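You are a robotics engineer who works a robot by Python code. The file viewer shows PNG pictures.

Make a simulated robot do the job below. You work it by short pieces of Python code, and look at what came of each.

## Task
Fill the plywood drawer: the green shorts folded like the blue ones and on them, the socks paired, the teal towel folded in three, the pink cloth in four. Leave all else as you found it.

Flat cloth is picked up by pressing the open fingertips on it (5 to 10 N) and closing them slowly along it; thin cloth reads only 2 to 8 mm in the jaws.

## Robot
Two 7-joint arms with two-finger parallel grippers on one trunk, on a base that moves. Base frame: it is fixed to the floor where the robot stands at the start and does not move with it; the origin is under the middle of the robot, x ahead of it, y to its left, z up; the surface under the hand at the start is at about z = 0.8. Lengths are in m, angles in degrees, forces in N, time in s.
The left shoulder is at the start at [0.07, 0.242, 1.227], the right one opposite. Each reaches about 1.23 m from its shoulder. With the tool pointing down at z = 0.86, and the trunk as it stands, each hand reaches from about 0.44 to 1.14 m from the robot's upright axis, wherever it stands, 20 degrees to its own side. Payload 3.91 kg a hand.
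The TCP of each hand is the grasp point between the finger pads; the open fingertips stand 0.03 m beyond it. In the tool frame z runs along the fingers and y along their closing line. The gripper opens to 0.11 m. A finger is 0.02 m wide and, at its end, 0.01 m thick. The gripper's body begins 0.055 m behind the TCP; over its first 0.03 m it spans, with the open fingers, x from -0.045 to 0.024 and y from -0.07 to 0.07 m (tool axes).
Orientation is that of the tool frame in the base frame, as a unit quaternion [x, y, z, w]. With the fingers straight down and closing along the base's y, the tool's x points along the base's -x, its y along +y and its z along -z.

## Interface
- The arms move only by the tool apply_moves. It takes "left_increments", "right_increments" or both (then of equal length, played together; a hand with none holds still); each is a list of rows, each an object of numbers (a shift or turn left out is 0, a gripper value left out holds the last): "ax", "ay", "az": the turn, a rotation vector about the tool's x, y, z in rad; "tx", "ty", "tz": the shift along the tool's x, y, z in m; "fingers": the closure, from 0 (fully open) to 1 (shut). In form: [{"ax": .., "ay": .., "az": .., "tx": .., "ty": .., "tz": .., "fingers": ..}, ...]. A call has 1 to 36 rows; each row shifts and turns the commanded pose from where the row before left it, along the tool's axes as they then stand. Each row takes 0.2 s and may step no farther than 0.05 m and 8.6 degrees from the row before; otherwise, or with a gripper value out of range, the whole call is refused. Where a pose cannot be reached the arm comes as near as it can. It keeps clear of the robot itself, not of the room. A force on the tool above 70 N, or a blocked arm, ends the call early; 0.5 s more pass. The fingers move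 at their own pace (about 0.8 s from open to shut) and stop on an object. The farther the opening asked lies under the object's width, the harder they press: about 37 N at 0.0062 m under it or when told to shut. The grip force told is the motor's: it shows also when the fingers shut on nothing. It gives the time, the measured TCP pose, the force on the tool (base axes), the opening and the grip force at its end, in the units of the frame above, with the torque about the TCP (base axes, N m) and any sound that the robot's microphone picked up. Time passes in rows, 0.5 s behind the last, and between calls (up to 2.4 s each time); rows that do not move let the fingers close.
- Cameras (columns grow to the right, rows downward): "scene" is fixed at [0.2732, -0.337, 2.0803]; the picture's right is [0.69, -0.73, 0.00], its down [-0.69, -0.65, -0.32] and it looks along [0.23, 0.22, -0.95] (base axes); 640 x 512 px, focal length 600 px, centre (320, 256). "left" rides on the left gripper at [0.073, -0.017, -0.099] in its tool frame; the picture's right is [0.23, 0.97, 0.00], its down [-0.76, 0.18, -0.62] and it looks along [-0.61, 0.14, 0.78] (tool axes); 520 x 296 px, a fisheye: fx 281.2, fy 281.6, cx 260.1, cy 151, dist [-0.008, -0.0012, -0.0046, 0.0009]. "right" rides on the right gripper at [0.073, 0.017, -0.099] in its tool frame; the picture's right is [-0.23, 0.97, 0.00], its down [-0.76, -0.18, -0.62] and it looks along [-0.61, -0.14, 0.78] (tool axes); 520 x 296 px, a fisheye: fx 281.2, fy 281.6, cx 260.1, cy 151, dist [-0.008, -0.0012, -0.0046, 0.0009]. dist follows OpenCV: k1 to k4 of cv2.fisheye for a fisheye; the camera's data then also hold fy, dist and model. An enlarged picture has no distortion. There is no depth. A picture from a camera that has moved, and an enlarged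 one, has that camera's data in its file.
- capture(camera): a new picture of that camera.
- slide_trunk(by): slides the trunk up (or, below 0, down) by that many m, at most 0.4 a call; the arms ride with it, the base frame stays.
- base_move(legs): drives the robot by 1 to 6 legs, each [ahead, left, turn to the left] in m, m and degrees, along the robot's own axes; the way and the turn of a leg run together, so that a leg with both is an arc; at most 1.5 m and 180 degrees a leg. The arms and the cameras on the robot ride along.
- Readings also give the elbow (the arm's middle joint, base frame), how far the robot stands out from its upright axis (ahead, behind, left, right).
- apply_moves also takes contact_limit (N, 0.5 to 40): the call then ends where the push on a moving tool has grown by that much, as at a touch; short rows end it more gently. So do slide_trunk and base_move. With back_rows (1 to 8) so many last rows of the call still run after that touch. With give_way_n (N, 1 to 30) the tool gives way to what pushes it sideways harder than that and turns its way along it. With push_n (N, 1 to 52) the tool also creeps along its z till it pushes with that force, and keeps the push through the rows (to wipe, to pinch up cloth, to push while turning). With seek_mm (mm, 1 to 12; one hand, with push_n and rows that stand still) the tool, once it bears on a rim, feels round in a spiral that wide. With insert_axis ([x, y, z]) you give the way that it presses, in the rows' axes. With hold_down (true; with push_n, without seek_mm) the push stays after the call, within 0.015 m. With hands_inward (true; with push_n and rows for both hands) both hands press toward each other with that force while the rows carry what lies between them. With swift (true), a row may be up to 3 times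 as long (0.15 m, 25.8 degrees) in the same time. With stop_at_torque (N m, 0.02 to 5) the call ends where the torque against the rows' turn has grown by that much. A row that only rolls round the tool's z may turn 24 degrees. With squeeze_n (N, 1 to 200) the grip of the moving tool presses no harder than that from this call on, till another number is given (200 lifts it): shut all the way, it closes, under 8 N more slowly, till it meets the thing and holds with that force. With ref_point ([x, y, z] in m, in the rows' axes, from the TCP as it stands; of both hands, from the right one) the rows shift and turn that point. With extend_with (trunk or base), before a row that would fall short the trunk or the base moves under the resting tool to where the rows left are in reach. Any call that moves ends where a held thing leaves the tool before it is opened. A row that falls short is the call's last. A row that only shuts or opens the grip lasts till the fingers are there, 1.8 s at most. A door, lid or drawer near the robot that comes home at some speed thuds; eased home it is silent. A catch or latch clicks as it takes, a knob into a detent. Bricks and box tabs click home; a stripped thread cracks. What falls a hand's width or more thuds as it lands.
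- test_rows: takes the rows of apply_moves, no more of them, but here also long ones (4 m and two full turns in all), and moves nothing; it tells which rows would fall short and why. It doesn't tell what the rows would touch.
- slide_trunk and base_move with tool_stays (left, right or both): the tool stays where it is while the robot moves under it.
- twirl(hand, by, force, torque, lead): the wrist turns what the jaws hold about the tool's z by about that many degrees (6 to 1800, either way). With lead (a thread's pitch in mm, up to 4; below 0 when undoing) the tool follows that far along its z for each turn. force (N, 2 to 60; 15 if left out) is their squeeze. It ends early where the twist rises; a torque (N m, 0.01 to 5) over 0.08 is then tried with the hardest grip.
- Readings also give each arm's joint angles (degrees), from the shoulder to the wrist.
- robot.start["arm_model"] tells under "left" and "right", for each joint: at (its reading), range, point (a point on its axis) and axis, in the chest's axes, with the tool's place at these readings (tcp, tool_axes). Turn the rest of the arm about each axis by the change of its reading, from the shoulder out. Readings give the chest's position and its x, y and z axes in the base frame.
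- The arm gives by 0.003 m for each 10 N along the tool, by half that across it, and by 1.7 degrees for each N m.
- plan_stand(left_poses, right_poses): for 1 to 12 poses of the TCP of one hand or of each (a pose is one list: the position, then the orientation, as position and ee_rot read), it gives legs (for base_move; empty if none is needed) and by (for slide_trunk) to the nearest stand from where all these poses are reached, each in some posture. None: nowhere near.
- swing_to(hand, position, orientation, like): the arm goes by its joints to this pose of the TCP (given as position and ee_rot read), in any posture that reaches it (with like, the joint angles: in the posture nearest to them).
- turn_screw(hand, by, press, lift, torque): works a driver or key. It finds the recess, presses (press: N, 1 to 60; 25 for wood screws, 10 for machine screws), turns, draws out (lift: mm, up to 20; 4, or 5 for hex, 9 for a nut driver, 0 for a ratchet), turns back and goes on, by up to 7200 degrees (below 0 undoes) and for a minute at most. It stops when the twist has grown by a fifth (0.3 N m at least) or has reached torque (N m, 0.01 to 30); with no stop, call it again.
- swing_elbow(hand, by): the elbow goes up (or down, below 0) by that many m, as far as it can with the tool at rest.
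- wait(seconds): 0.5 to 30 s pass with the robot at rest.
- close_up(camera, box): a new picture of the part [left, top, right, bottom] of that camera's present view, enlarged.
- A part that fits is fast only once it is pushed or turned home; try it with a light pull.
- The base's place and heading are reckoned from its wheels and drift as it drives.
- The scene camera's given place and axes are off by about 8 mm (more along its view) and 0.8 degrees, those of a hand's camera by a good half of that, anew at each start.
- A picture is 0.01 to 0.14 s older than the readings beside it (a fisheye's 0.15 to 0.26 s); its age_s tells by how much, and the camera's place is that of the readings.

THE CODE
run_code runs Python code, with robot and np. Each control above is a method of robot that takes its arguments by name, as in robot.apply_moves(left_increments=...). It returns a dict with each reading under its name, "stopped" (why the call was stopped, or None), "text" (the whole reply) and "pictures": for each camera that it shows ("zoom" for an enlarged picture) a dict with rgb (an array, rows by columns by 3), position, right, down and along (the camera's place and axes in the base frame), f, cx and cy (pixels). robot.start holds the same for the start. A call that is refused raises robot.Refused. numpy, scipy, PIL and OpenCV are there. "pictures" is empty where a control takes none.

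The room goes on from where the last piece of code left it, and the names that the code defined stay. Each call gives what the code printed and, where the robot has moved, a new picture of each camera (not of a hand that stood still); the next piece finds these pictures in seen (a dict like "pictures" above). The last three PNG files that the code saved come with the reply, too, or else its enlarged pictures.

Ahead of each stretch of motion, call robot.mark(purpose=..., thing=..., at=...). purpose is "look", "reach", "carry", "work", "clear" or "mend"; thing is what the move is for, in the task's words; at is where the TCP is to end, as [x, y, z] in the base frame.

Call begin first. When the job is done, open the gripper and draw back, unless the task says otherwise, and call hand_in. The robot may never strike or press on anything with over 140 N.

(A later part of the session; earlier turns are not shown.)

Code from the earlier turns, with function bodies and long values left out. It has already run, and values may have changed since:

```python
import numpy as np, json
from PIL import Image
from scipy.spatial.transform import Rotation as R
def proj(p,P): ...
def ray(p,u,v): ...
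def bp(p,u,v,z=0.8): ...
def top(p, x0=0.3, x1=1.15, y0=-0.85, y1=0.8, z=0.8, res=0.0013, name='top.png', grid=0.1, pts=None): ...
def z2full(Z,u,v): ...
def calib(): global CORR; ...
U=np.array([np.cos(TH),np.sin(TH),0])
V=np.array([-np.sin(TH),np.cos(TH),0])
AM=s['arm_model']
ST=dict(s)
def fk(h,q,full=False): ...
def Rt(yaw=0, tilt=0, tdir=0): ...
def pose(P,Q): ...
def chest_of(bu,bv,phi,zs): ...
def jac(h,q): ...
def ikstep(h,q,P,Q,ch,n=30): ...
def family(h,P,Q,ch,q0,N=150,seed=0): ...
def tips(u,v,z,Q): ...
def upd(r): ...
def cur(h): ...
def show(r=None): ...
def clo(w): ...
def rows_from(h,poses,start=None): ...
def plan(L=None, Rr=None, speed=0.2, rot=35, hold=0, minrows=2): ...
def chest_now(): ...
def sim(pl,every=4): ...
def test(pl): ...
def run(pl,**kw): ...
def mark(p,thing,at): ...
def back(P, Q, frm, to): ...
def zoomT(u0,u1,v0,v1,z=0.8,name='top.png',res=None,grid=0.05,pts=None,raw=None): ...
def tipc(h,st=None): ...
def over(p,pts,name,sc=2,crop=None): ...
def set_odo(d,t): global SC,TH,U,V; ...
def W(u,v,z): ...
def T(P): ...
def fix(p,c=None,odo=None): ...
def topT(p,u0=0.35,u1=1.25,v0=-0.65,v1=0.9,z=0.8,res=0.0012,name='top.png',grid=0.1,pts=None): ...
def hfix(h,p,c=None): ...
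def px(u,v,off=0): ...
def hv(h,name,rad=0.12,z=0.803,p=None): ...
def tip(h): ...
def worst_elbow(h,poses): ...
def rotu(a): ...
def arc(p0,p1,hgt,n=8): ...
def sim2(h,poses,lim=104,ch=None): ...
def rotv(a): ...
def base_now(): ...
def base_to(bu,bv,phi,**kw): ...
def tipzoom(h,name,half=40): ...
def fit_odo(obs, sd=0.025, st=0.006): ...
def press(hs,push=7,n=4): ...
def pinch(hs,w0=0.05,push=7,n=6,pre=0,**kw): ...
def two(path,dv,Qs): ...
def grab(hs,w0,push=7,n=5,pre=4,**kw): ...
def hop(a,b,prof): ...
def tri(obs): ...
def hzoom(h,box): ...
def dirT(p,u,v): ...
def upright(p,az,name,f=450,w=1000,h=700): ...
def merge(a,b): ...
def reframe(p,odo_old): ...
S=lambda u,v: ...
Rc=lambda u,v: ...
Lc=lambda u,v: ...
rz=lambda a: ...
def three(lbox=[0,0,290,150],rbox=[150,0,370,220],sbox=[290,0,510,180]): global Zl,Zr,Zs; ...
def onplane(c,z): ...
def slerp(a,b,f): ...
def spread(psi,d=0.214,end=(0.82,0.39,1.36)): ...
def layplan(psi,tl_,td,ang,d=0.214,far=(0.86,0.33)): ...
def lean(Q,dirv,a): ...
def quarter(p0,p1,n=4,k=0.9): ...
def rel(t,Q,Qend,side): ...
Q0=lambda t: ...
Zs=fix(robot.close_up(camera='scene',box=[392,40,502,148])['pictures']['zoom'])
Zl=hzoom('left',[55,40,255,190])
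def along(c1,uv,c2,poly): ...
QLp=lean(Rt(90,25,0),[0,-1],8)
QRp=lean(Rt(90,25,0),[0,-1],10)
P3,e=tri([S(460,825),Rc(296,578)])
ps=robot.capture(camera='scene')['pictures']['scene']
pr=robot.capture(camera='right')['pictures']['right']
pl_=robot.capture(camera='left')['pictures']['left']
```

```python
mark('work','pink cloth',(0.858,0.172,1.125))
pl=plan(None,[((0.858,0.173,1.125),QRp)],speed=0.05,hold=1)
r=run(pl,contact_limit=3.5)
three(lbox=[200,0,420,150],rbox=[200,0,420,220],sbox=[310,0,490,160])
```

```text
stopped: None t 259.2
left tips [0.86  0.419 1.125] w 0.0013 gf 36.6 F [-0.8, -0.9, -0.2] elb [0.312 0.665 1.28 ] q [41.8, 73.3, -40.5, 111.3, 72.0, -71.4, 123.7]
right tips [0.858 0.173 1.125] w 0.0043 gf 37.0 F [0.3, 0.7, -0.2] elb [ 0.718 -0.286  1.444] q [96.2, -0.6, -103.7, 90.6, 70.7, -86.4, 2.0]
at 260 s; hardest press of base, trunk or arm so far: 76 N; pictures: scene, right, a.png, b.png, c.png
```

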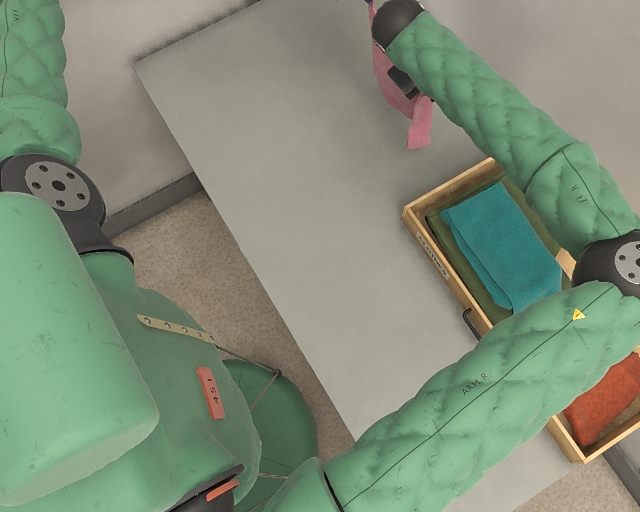

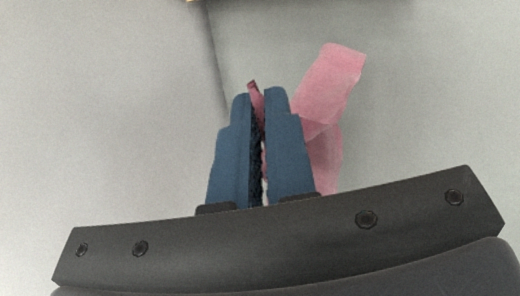

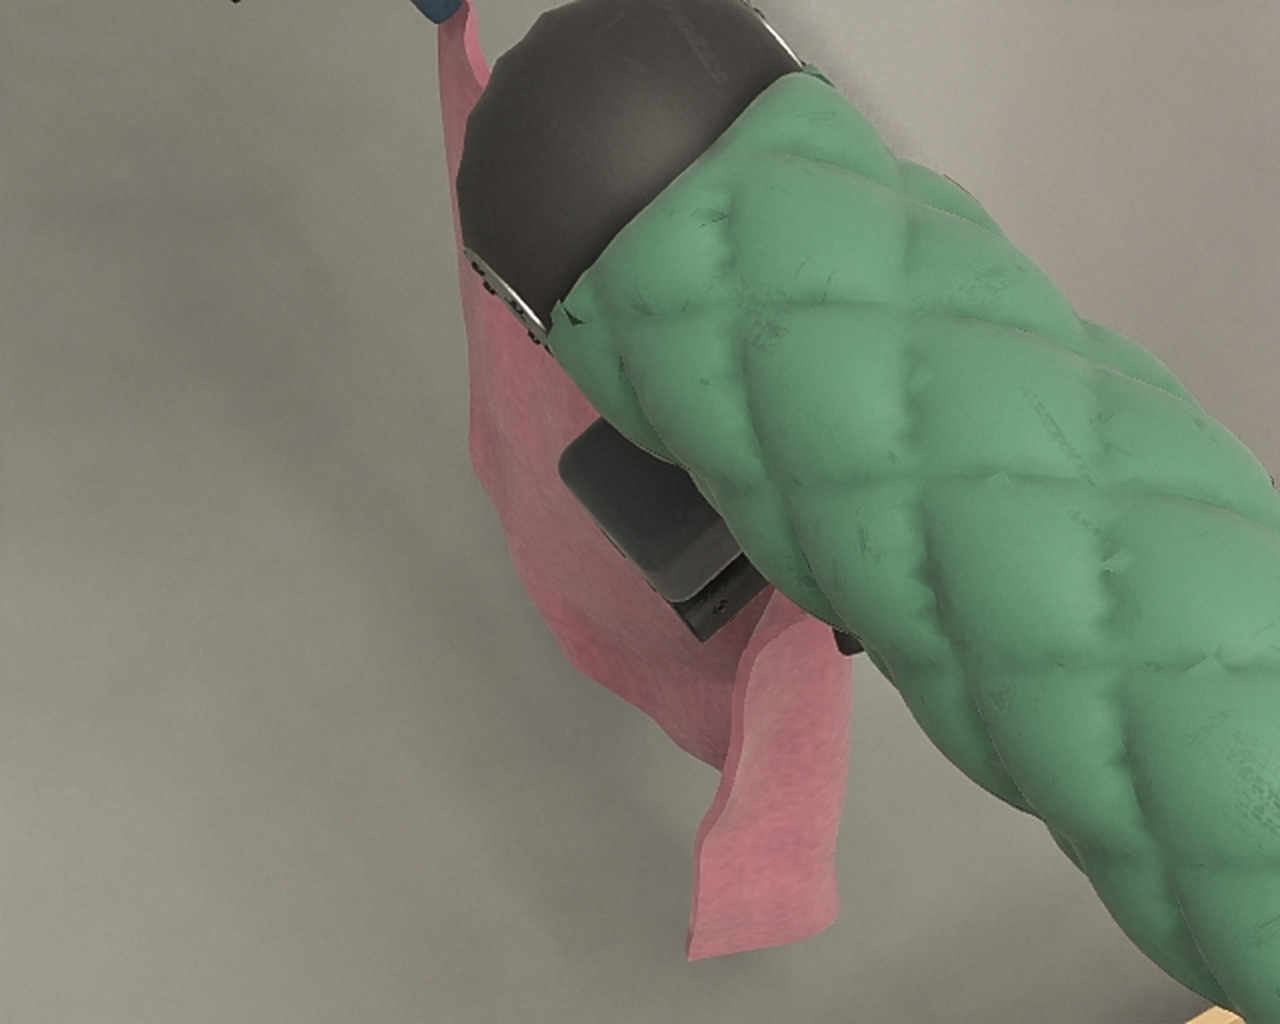

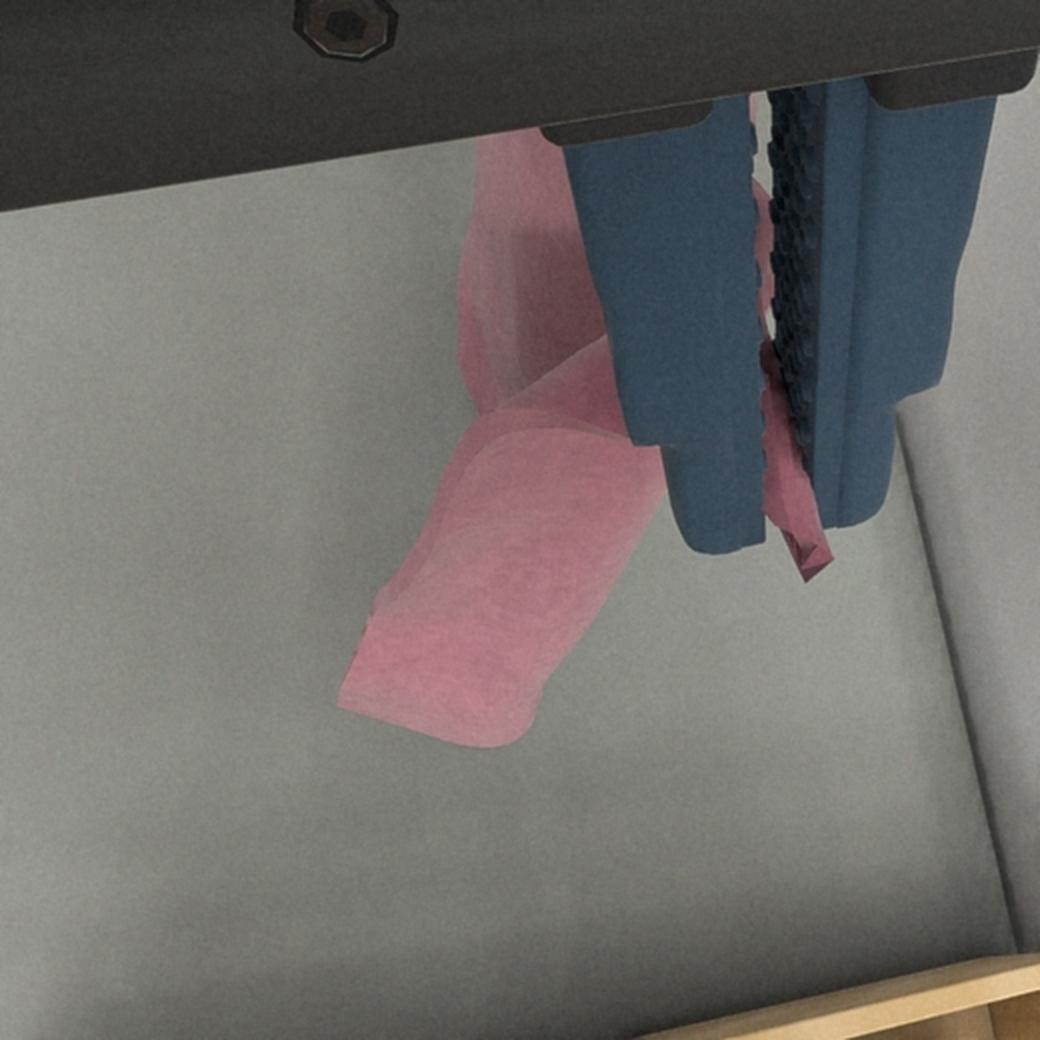

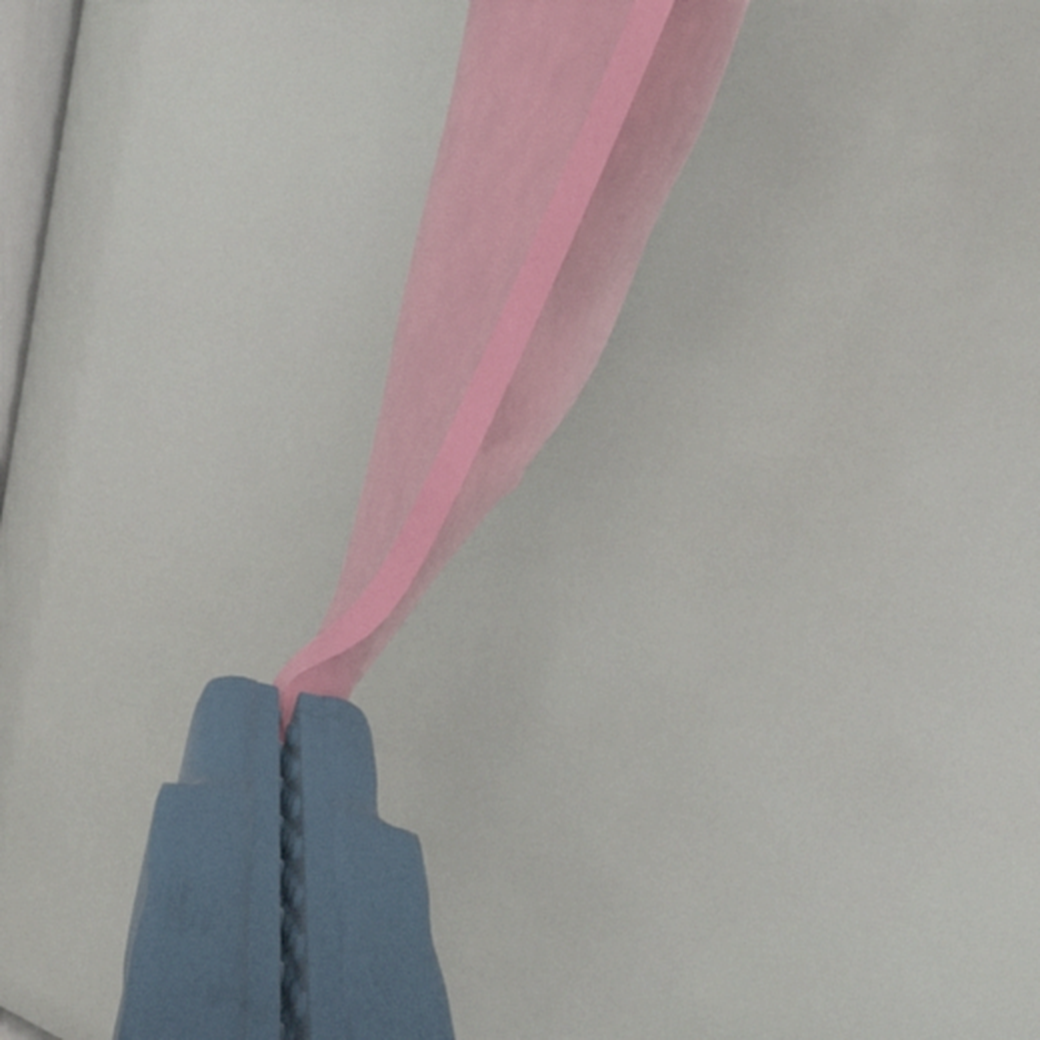

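```python
Rz=lambda a:R.from_euler('z',np.radians(a))
QR2=Rz(60)*QRp
print('finger dir',T(W(0,0,0)+QR2.apply([0,0,1])))
for u0 in (0.86,0.80,0.76):
    wl=[((u0,0.419,1.07),QLp),((u0-0.17,0.43,0.90),QLp),((u0-0.03,0.43,0.81),QLp)]
    wr=[((u0,0.185,1.07),QR2),((u0-0.17,0.196,0.90),QR2),((u0-0.03,0.196,0.81),QR2)]
    pl=plan(wl,wr,speed=0.12)
    test(pl)
    for h in('left','right'):
        el,qs,es=sim2(h,pl[h]); el=np.array([T(e) for e in el]) if abs(el[0][0]-T(ST[h+'_elbow'])[0])>0.02 else el
        print(u0,h,'elb v',el[:,1].min().round(3),el[:,1].max().round(3),'u',el[:,0].min().round(3),'z',el[:,2].min().round(3),'q min',qs.min(0).round(0),'max',qs.max(0).round(0),'err',np.max(es).round(4))
print(AM['left']['range'],AM['right']['range'])
```

```text
finger dir [ 0.348  0.287 -0.893]
27 rows: every row is in reach
0.86 left elb v 0.642 0.697 u 0.219 z 1.178 q min [ 17.  66. -51.  98.  53. -72. 122.] max [ 42.  85. -41. 120.  72. -40. 137.] err 0.0001
0.86 right elb v -0.352 -0.281 u 0.705 z 1.258 q min [  77.   -0. -118.   83.   44.  -84.  -54.] max [  96.    7. -104.  105.   70.  -46.   -2.] err 0.0
27 rows: every row is in reach
0.8 left elb v 0.664 0.702 u 0.198 z 1.218 q min [ 16.  72. -56. 104.  47. -72. 123.] max [ 42.  92. -41. 125.  72. -35. 145.] err 0.0
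0.8 right elb v -0.353 -0.281 u 0.706 z 1.263 q min [  78.   -0. -120.   90.   41.  -85.  -46.] max [  96.    7. -104.  110.   70.  -49.   -2.] err 0.0
27 rows: every row is in reach
0.76 left elb v 0.669 0.702 u 0.184 z 1.248 q min [ 17.  73. -61. 108.  40. -71. 123.] max [ 42.  96. -41. 129.  72. -32. 151.] err 0.0
0.76 right elb v -0.35 -0.281 u 0.706 z 1.265 q min [  78.   -1. -121.   90.   39.  -85.  -40.] max [  96.    7. -104.  114.   70.  -51.   -1.] err 0.0
[[-66.0, 170.0], [-23.0, 147.0], [-147.0, 147.0], [2.0, 144.0], [-164.0, 164.0], [-115.0, 115.0], [-172.0, 172.0]] [[-66.0, 170.0], [-23.0, 147.0], [-147.0, 147.0], [2.0, 144.0], [-164.0, 164.0], [-115.0, 115.0], [-172.0, 172.0]]
at 260 s; hardest press of base, trunk or arm so far: 76 N; pictures: scene
```

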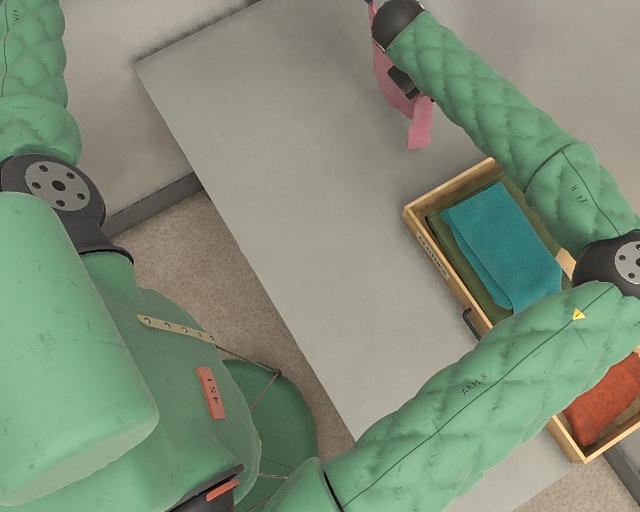

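```python
mark('work','pink cloth',(0.77,0.165,1.078))
pl=plan([((0.77,0.400,1.078),QLp)],[((0.77,0.165,1.078),QR2)],speed=0.10,rot=30,hold=2)
r=run(pl)
three(lbox=[200,0,420,150],rbox=[150,0,420,220],sbox=[280,20,460,200])
```

```text
stopped: None t 263.2
left tips [0.77  0.399 1.078] w 0.0013 gf 37.4 F [-1.4, -2.1, 0.0] elb [0.245 0.687 1.331] q [32.5, 82.7, -42.2, 122.1, 69.2, -60.9, 131.8]
right tips [0.77  0.165 1.078] w 0.0043 gf 37.0 F [0.3, 1.4, -1.2] elb [ 0.718 -0.38   1.437] q [95.7, 9.3, -108.3, 108.5, 62.6, -59.7, -42.2]
at 265 s; hardest press of base, trunk or arm so far: 76 N; pictures: scene, right, left, a.png, b.png, c.png
```

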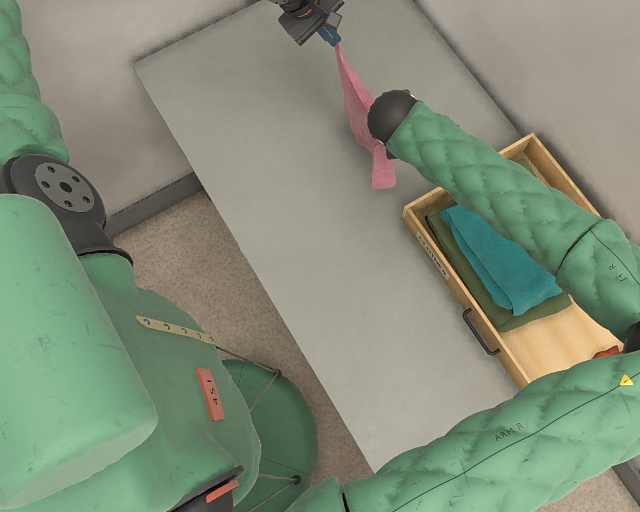

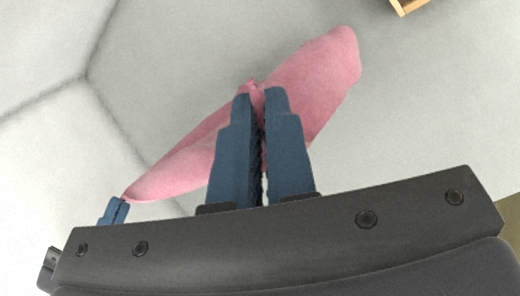

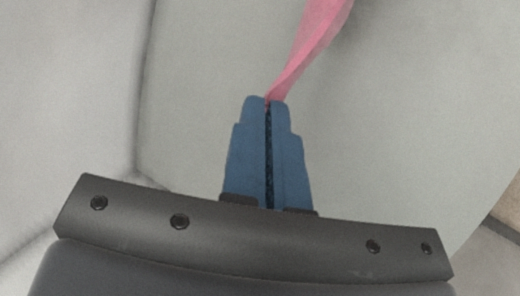

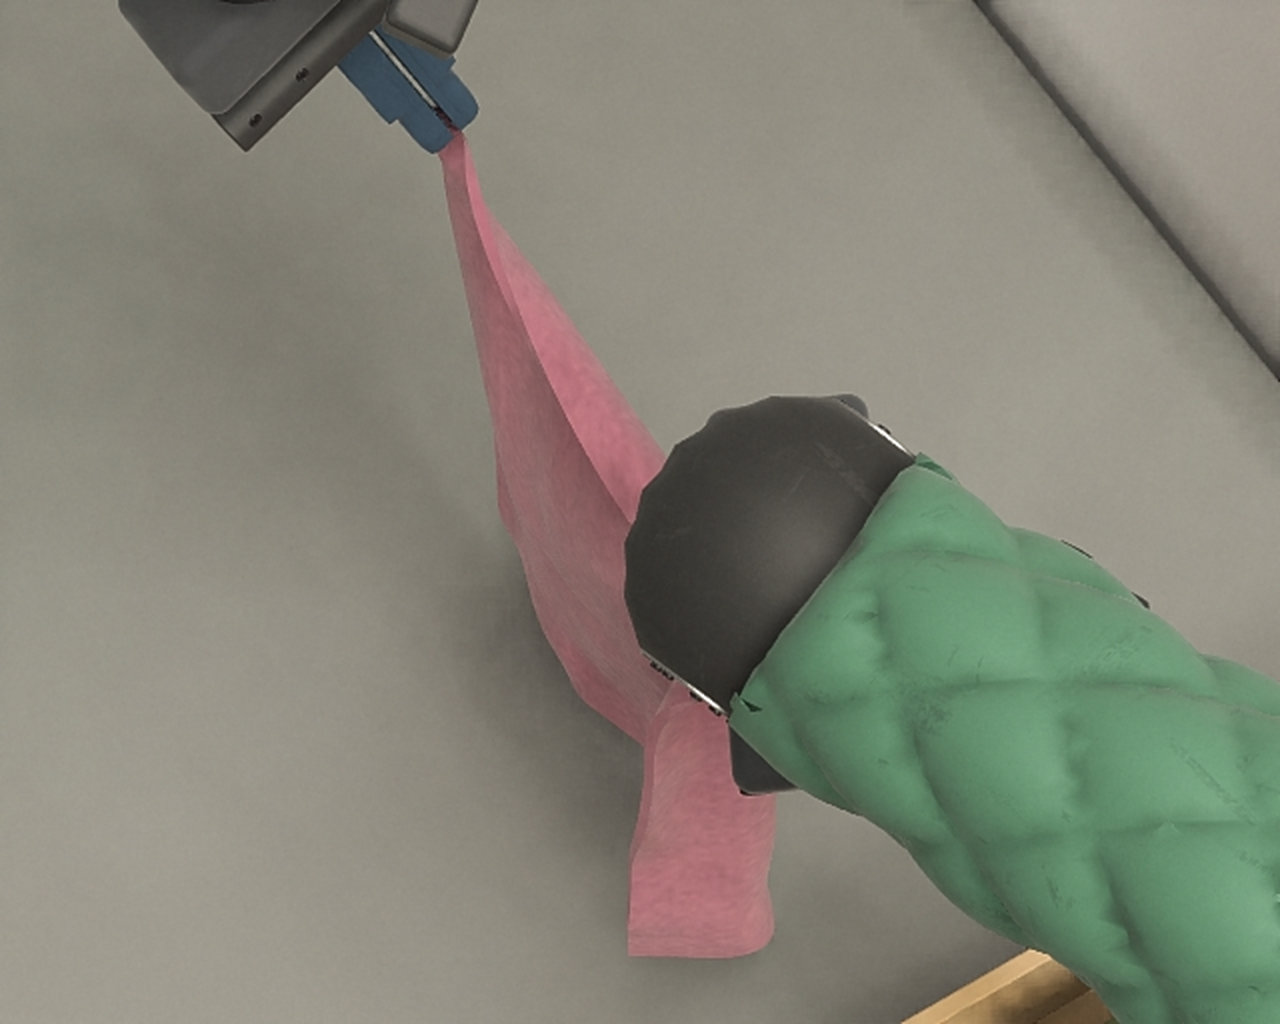

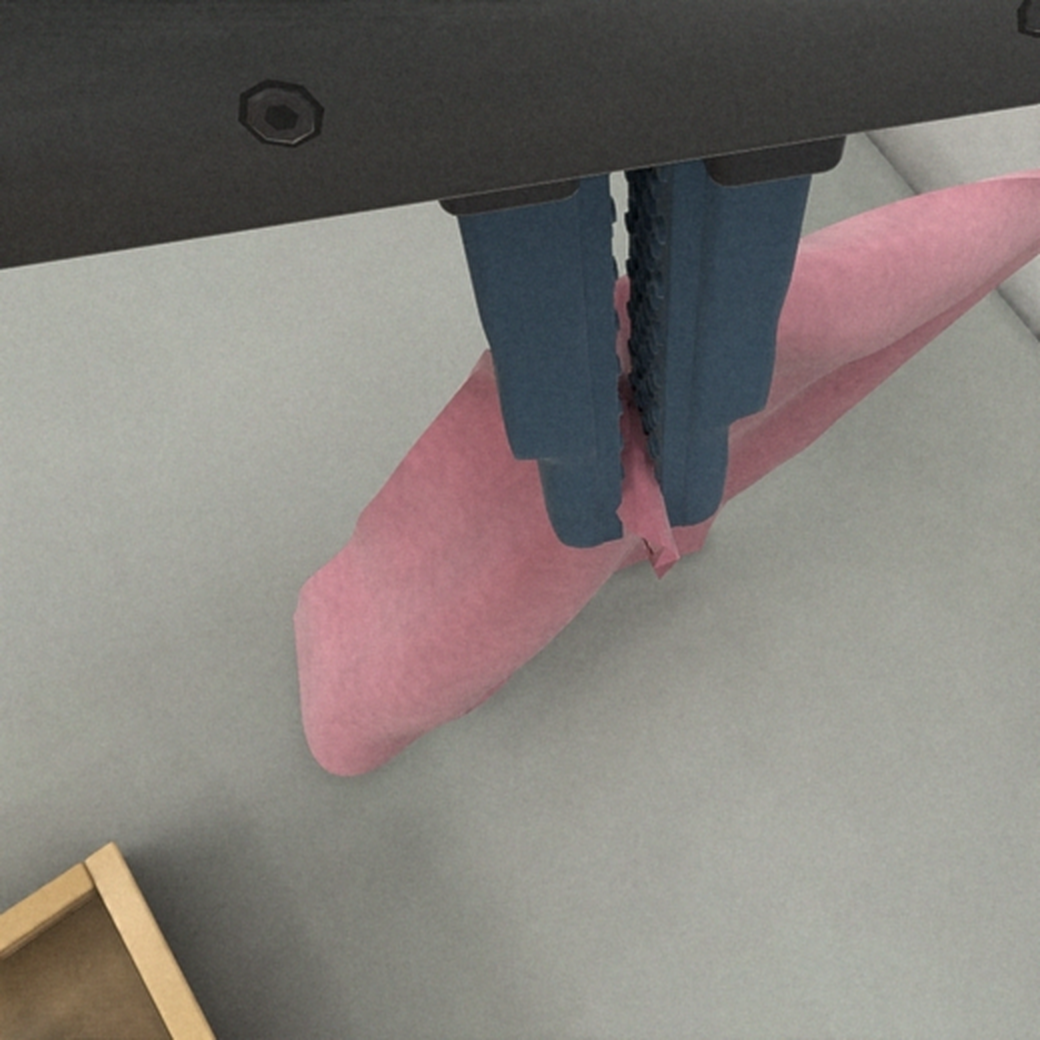

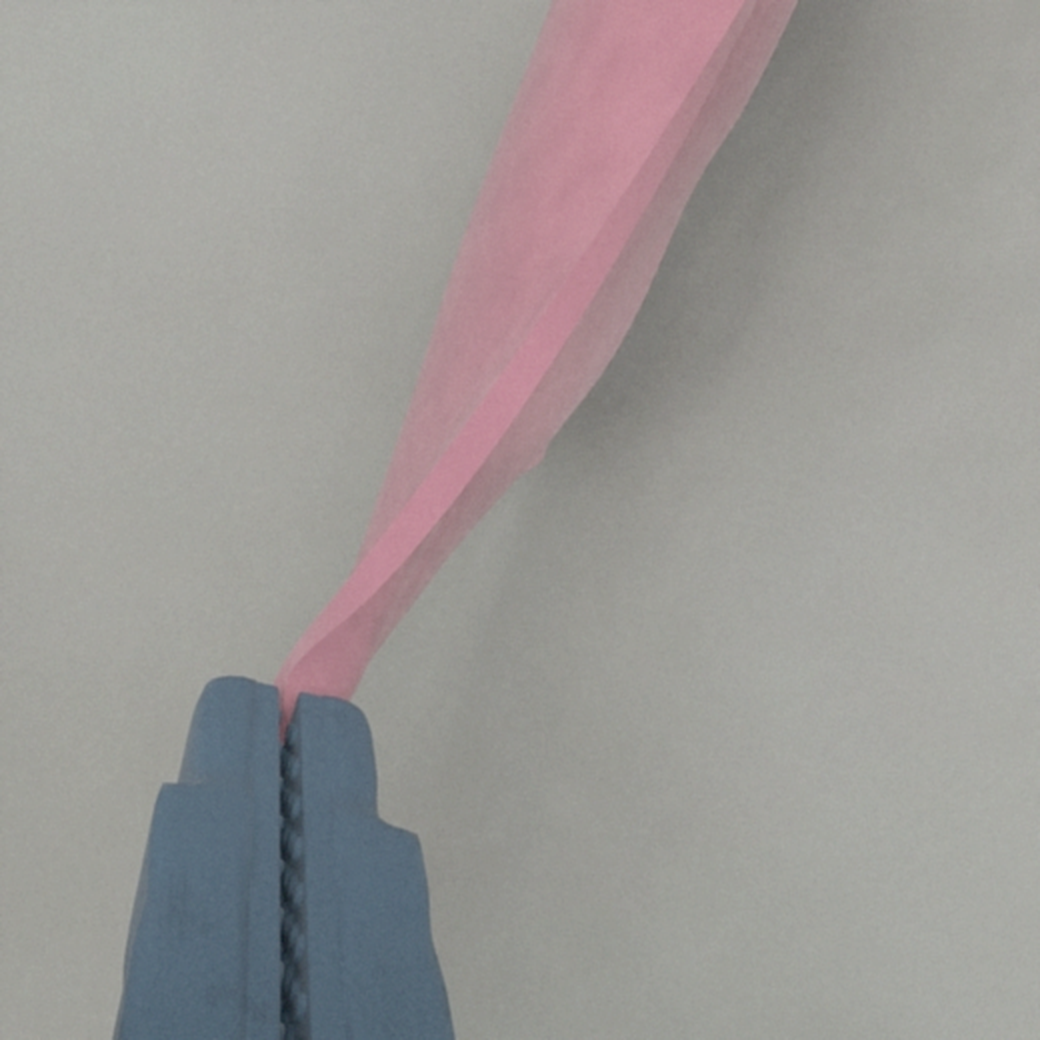

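```python
QR3=lean(Rt(25,8,0),[0,-1],12)
Qm=slerp(QR2,QR3,0.5)
pl=plan(None,[((0.77,0.163,1.078),Qm),((0.762,0.158,1.078),QR3)],speed=0.10,rot=38,hold=2)
ok=test(pl)
el,qs,es=sim2('right',pl['right']); print(el.min(0),el.max(0),qs.min(0).round(),qs.max(0).round(),es.max())
if ok:
    mark('mend','pink cloth',(0.762,0.158,1.078))
    r=run(pl)
    three(lbox=[200,0,420,150],rbox=[150,0,420,220],sbox=[280,20,460,200])
```

```text
20 rows: every row is in reach
[ 0.717 -0.371  1.33 ] [ 0.722 -0.295  1.431] [  83.    1. -108.   93.   61.  -98.  -40.] [ 95.   9. -94. 107.  76. -60.  66.] 5.382991046096008e-06
stopped: None t 269.2
left tips [0.77  0.4   1.078] w 0.0013 gf 37.1 F [-0.9, -1.3, -0.1] elb [0.245 0.687 1.331] q [32.5, 82.7, -42.1, 122.1, 69.4, -60.9, 131.7]
right tips [0.762 0.158 1.078] w 0.0043 gf 37.2 F [0.1, 1.6, -0.2] elb [ 0.718 -0.303  1.334] q [83.9, 1.4, -94.0, 94.4, 75.8, -98.4, 67.8]
at 270 s; hardest press of base, trunk or arm so far: 76 N; pictures: scene, right, a.png, b.png, c.png
```

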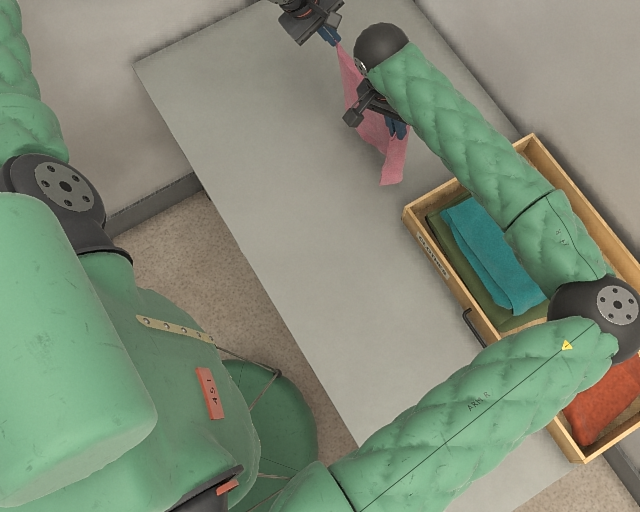

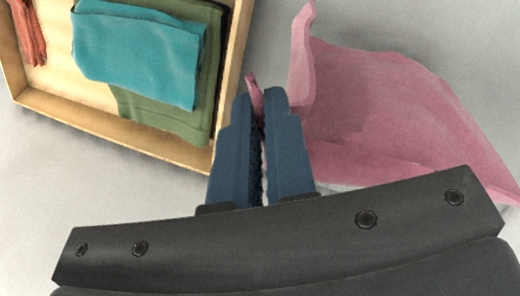

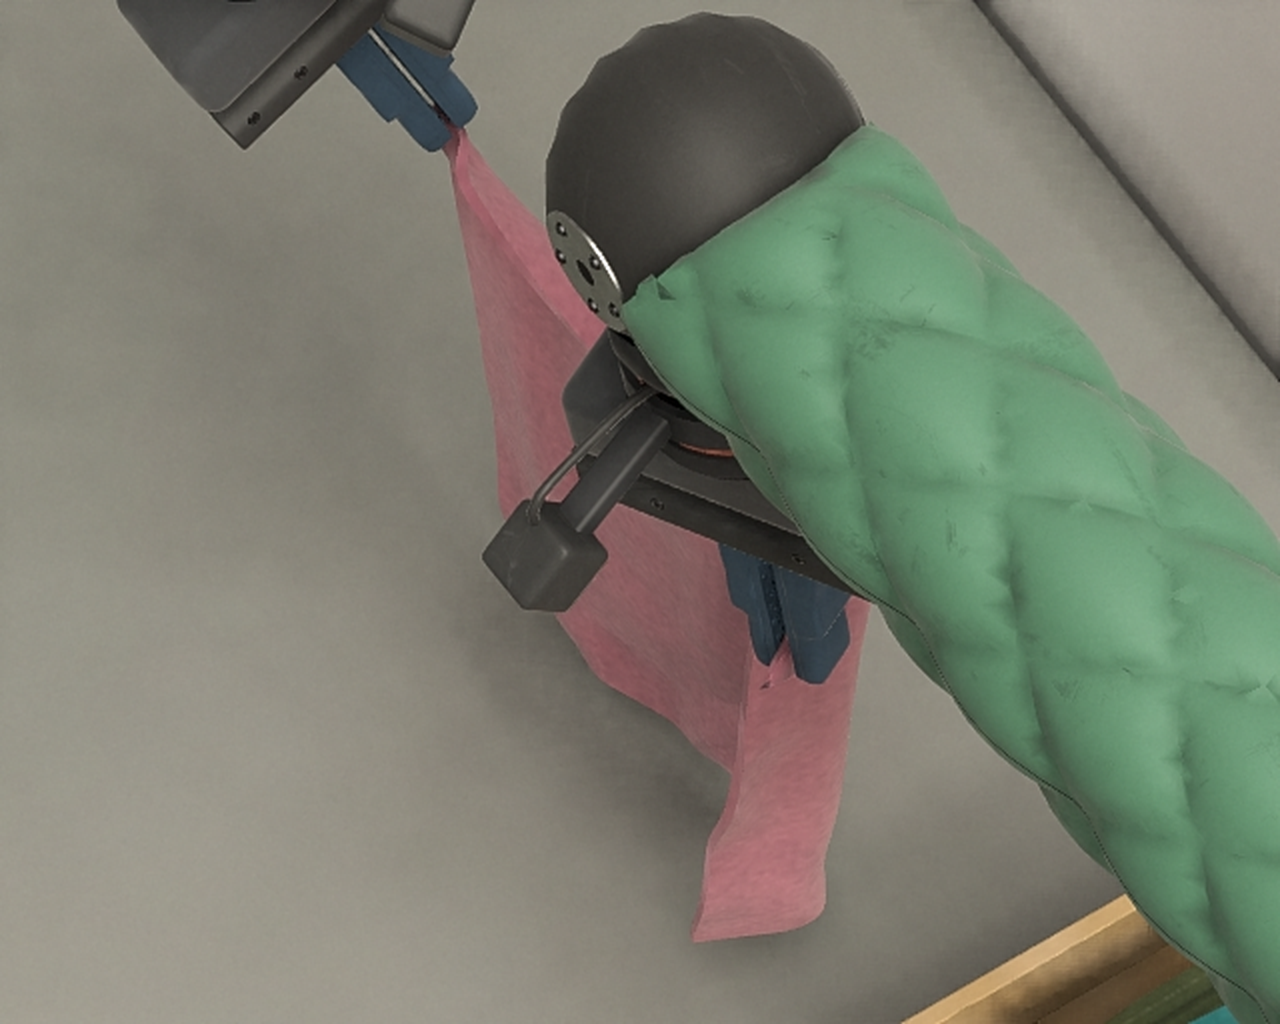

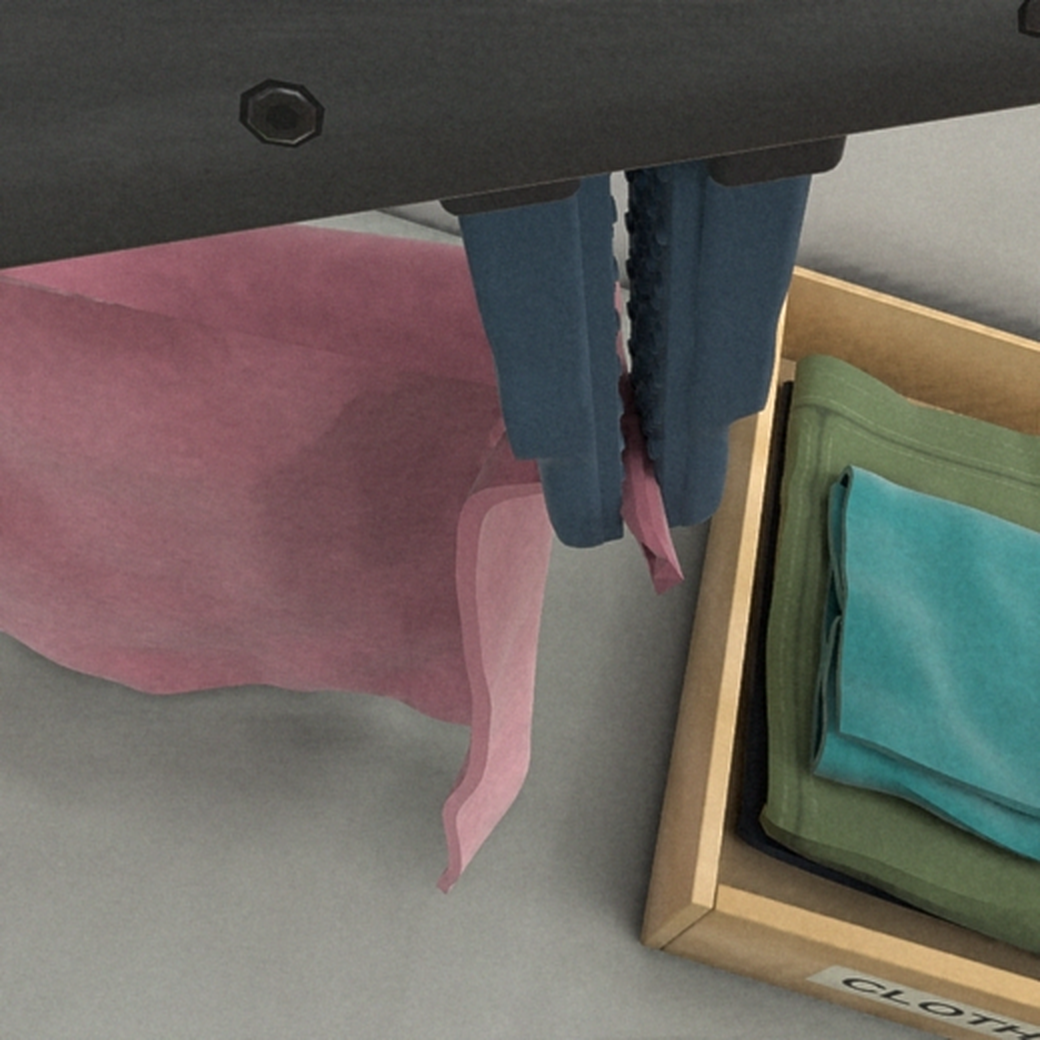

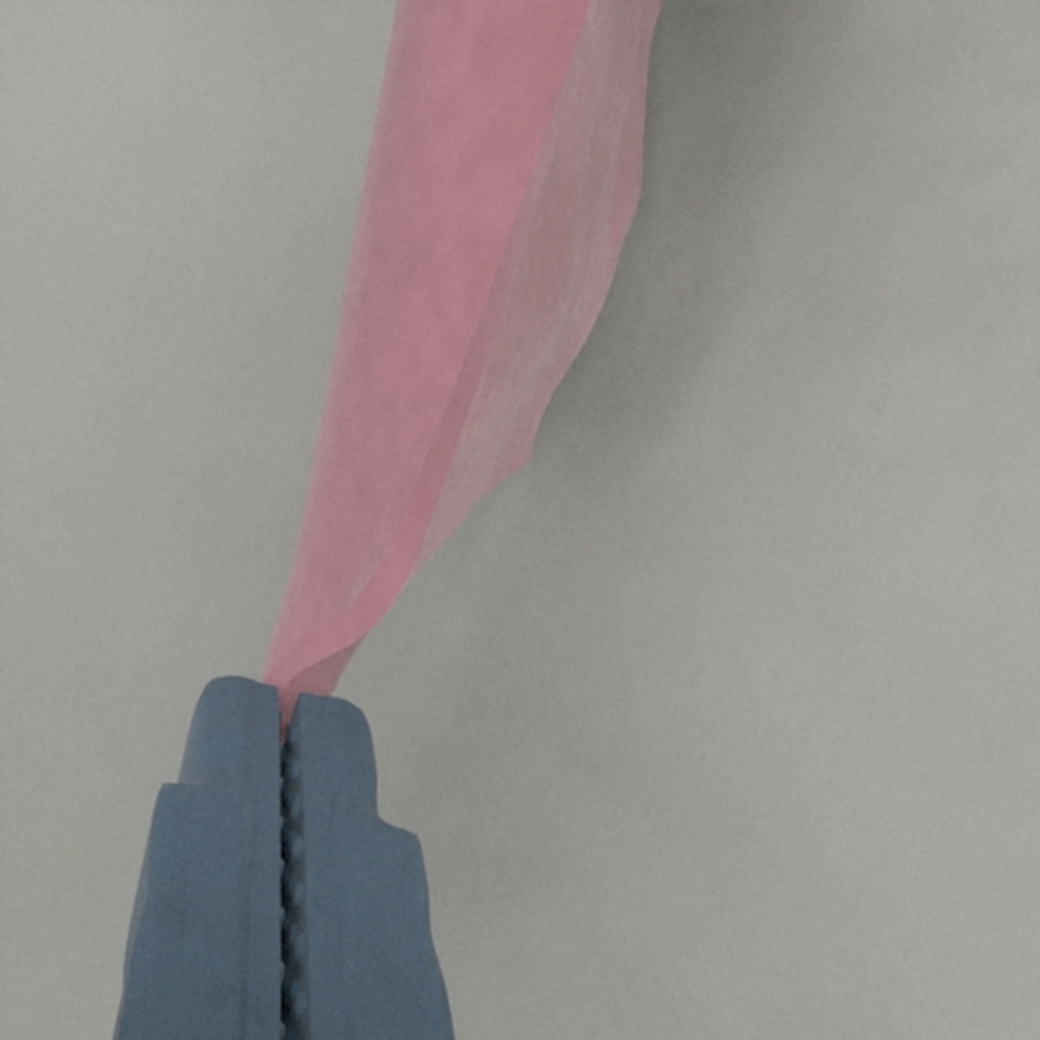

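```python
print('P3',tri([S(695,940),Rc(445,888)]))
print('bulge',tri([S(822,912),Rc(525,775)]))
print('kink',tri([S(603,682),Rc(155,692)]))
print('P4',tri([S(505,528),Lc(530,460)]))
```

```text
P3 (array([0.748, 0.166, 0.853]), [0.0003, 0.0003])
bulge (array([0.793, 0.151, 0.852]), [0.0035, 0.0035])
kink (array([0.793, 0.302, 0.807]), [0.0005, 0.0005])
P4 (array([0.786, 0.373, 0.833]), [0.0022, 0.0022])
at 270 s; hardest press of base, trunk or arm so far: 76 N; pictures: none, as the robot has not moved
```

```python
wl=[((0.768,0.405,1.048),QLp),((0.755,0.445,1.030),QLp),((0.725,0.490,1.005),QLp)]
wr=[((0.760,0.166,1.030),QR3),((0.745,0.207,1.008),QR3),((0.712,0.252,0.985),QR3)]
pl=plan(wl,wr,speed=0.08,hold=1)
ok=test(pl)
for h in('left','right'):
    el,qs,es=sim2(h,pl[h]); print(el.min(0),el.max(0),qs.min(0).round(),qs.max(0).round(),es.max())
if ok:
    mark('work','pink cloth',(0.712,0.252,0.985))
    r=run(pl)
    three(lbox=[200,0,420,150],rbox=[220,0,500,220],sbox=[240,10,420,190])
```

```text
12 rows: every row is in reach
[0.203 0.691 1.312] [0.253 0.701 1.384] [ 24.  81. -47. 117.  67. -61. 123.] [ 32.  91. -42. 121.  73. -44. 131.] 7.895862687718694e-07
[ 0.693 -0.295  1.275] [ 0.717 -0.197  1.328] [ 77.  -9. -99.  84.  71. -97.  67.] [ 83.   1. -95.  93.  75. -95.  70.] 5.0333562813025386e-05
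stopped: None t 272.1
left tips [0.725 0.49  1.004] w 0.0013 gf 37.0 F [-0.7, -0.6, -0.3] elb [0.198 0.695 1.399] q [23.8, 92.3, -47.2, 118.1, 72.3, -42.6, 124.7]
right tips [0.712 0.251 0.984] w 0.0043 gf 37.0 F [-0.1, 0.4, 0.3] elb [ 0.694 -0.206  1.277] q [77.9, -9.1, -98.6, 85.5, 71.5, -95.1, 70.9]
at 273 s; hardest press of base, trunk or arm so far: 76 N; pictures: scene, right, left, a.png, b.png, c.png
```

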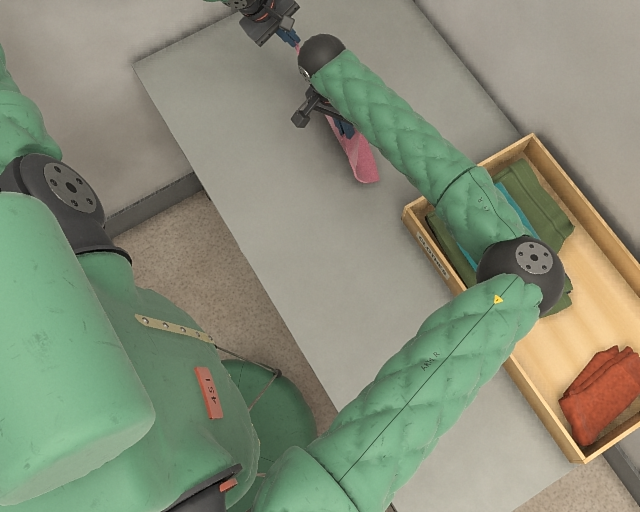

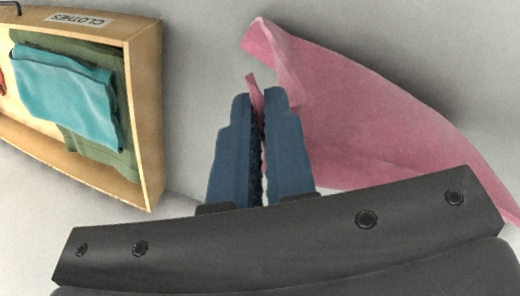

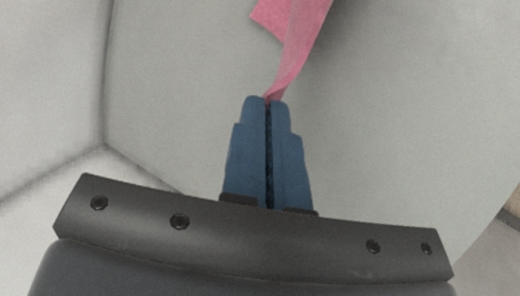

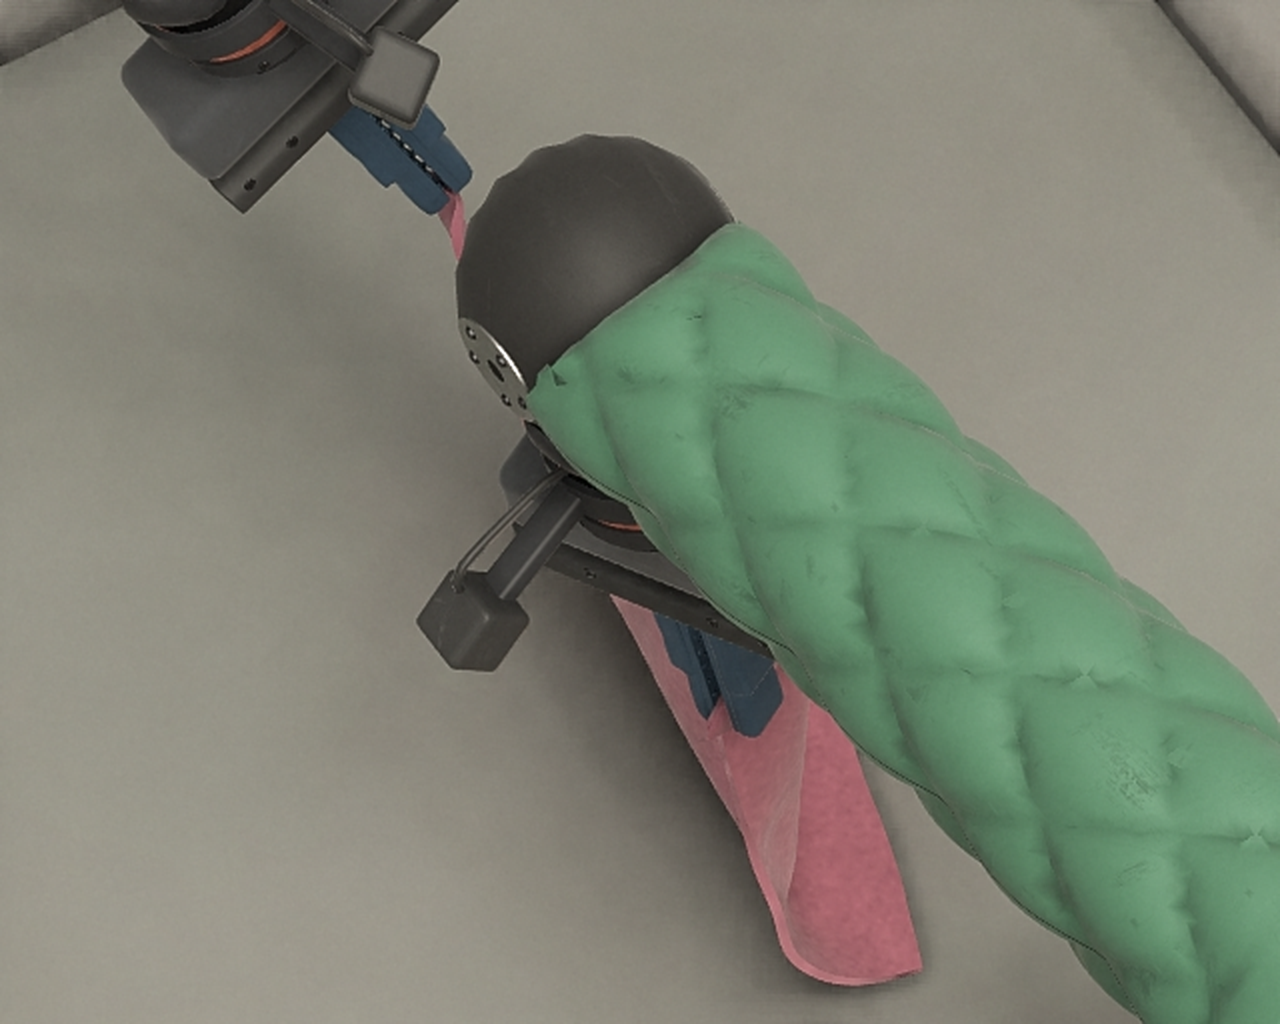

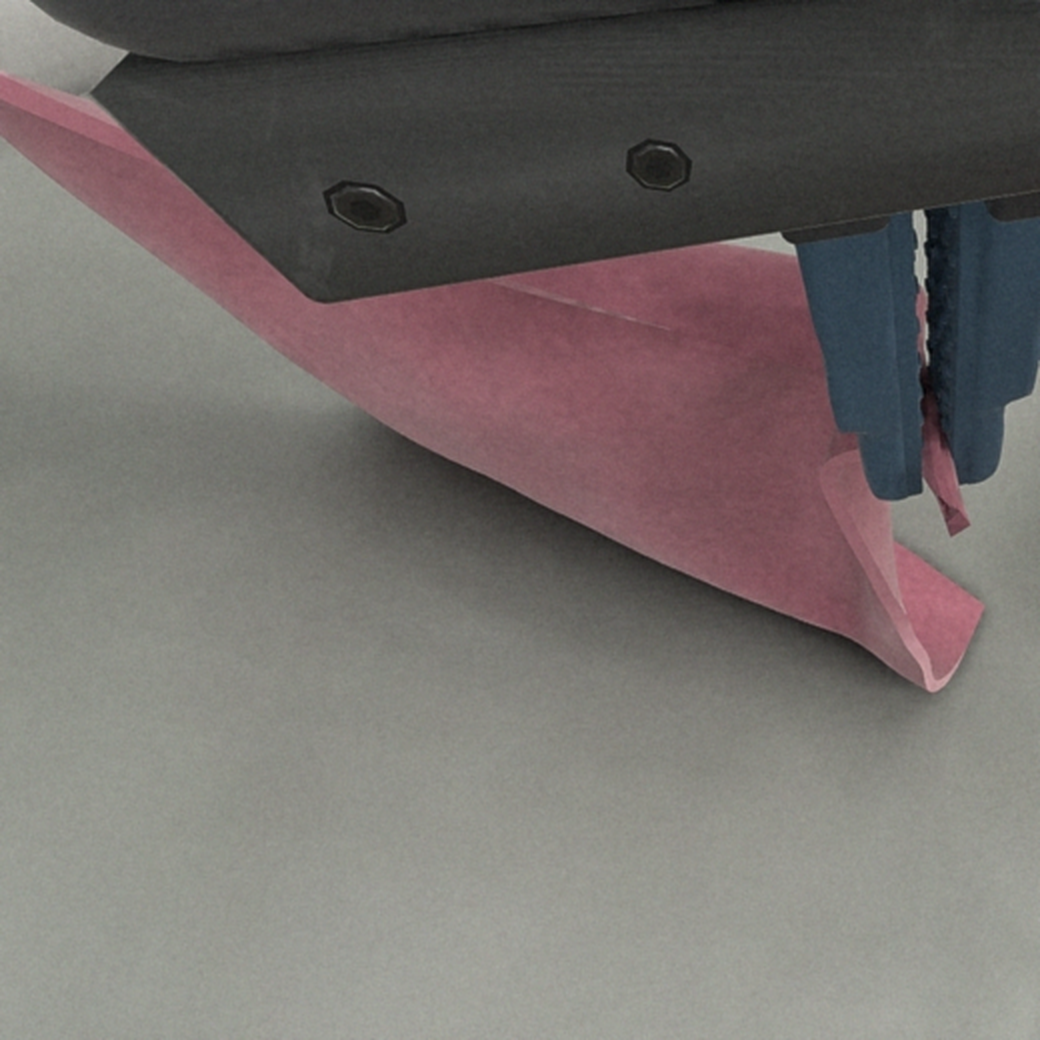

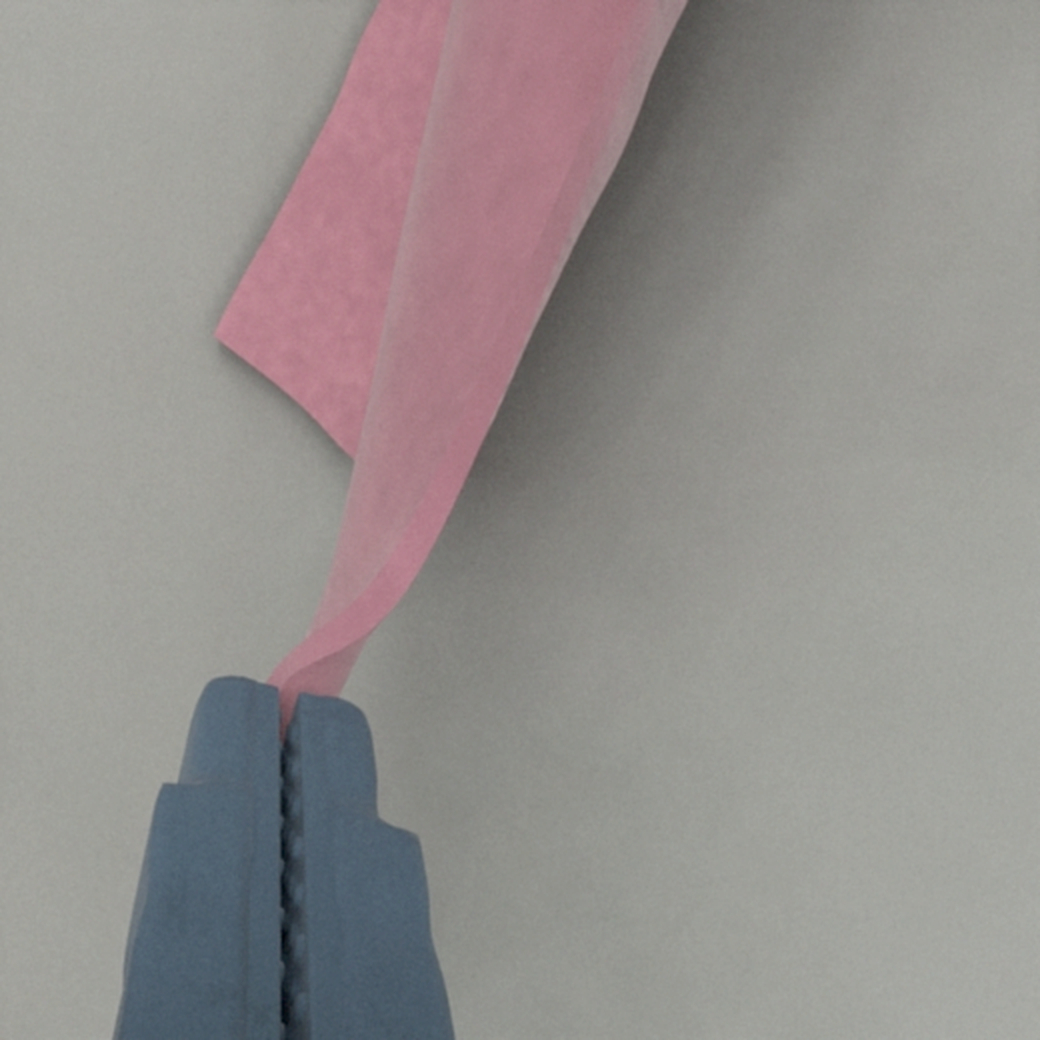

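```python
print('P3',tri([S(920,970),Rc(983,605)]))
for o in (S(920,970),Rc(983,605),Lc(217,335),Lc(378,0),Lc(355,460),S(862,760),S(810,975)):
    print(T(bp(o[0],o[1],o[2],0.803)))
```

```text
P3 (array([0.77 , 0.194, 0.803]), [0.0009, 0.0009])
[0.769 0.194 0.803]
[0.771 0.194 0.803]
[0.838 0.459 0.803]
[0.817 0.372 0.803]
[0.785 0.478 0.803]
[0.801 0.288 0.803]
[0.73  0.216 0.803]
at 273 s; hardest press of base, trunk or arm so far: 76 N; pictures: none, as the robot has not moved
```

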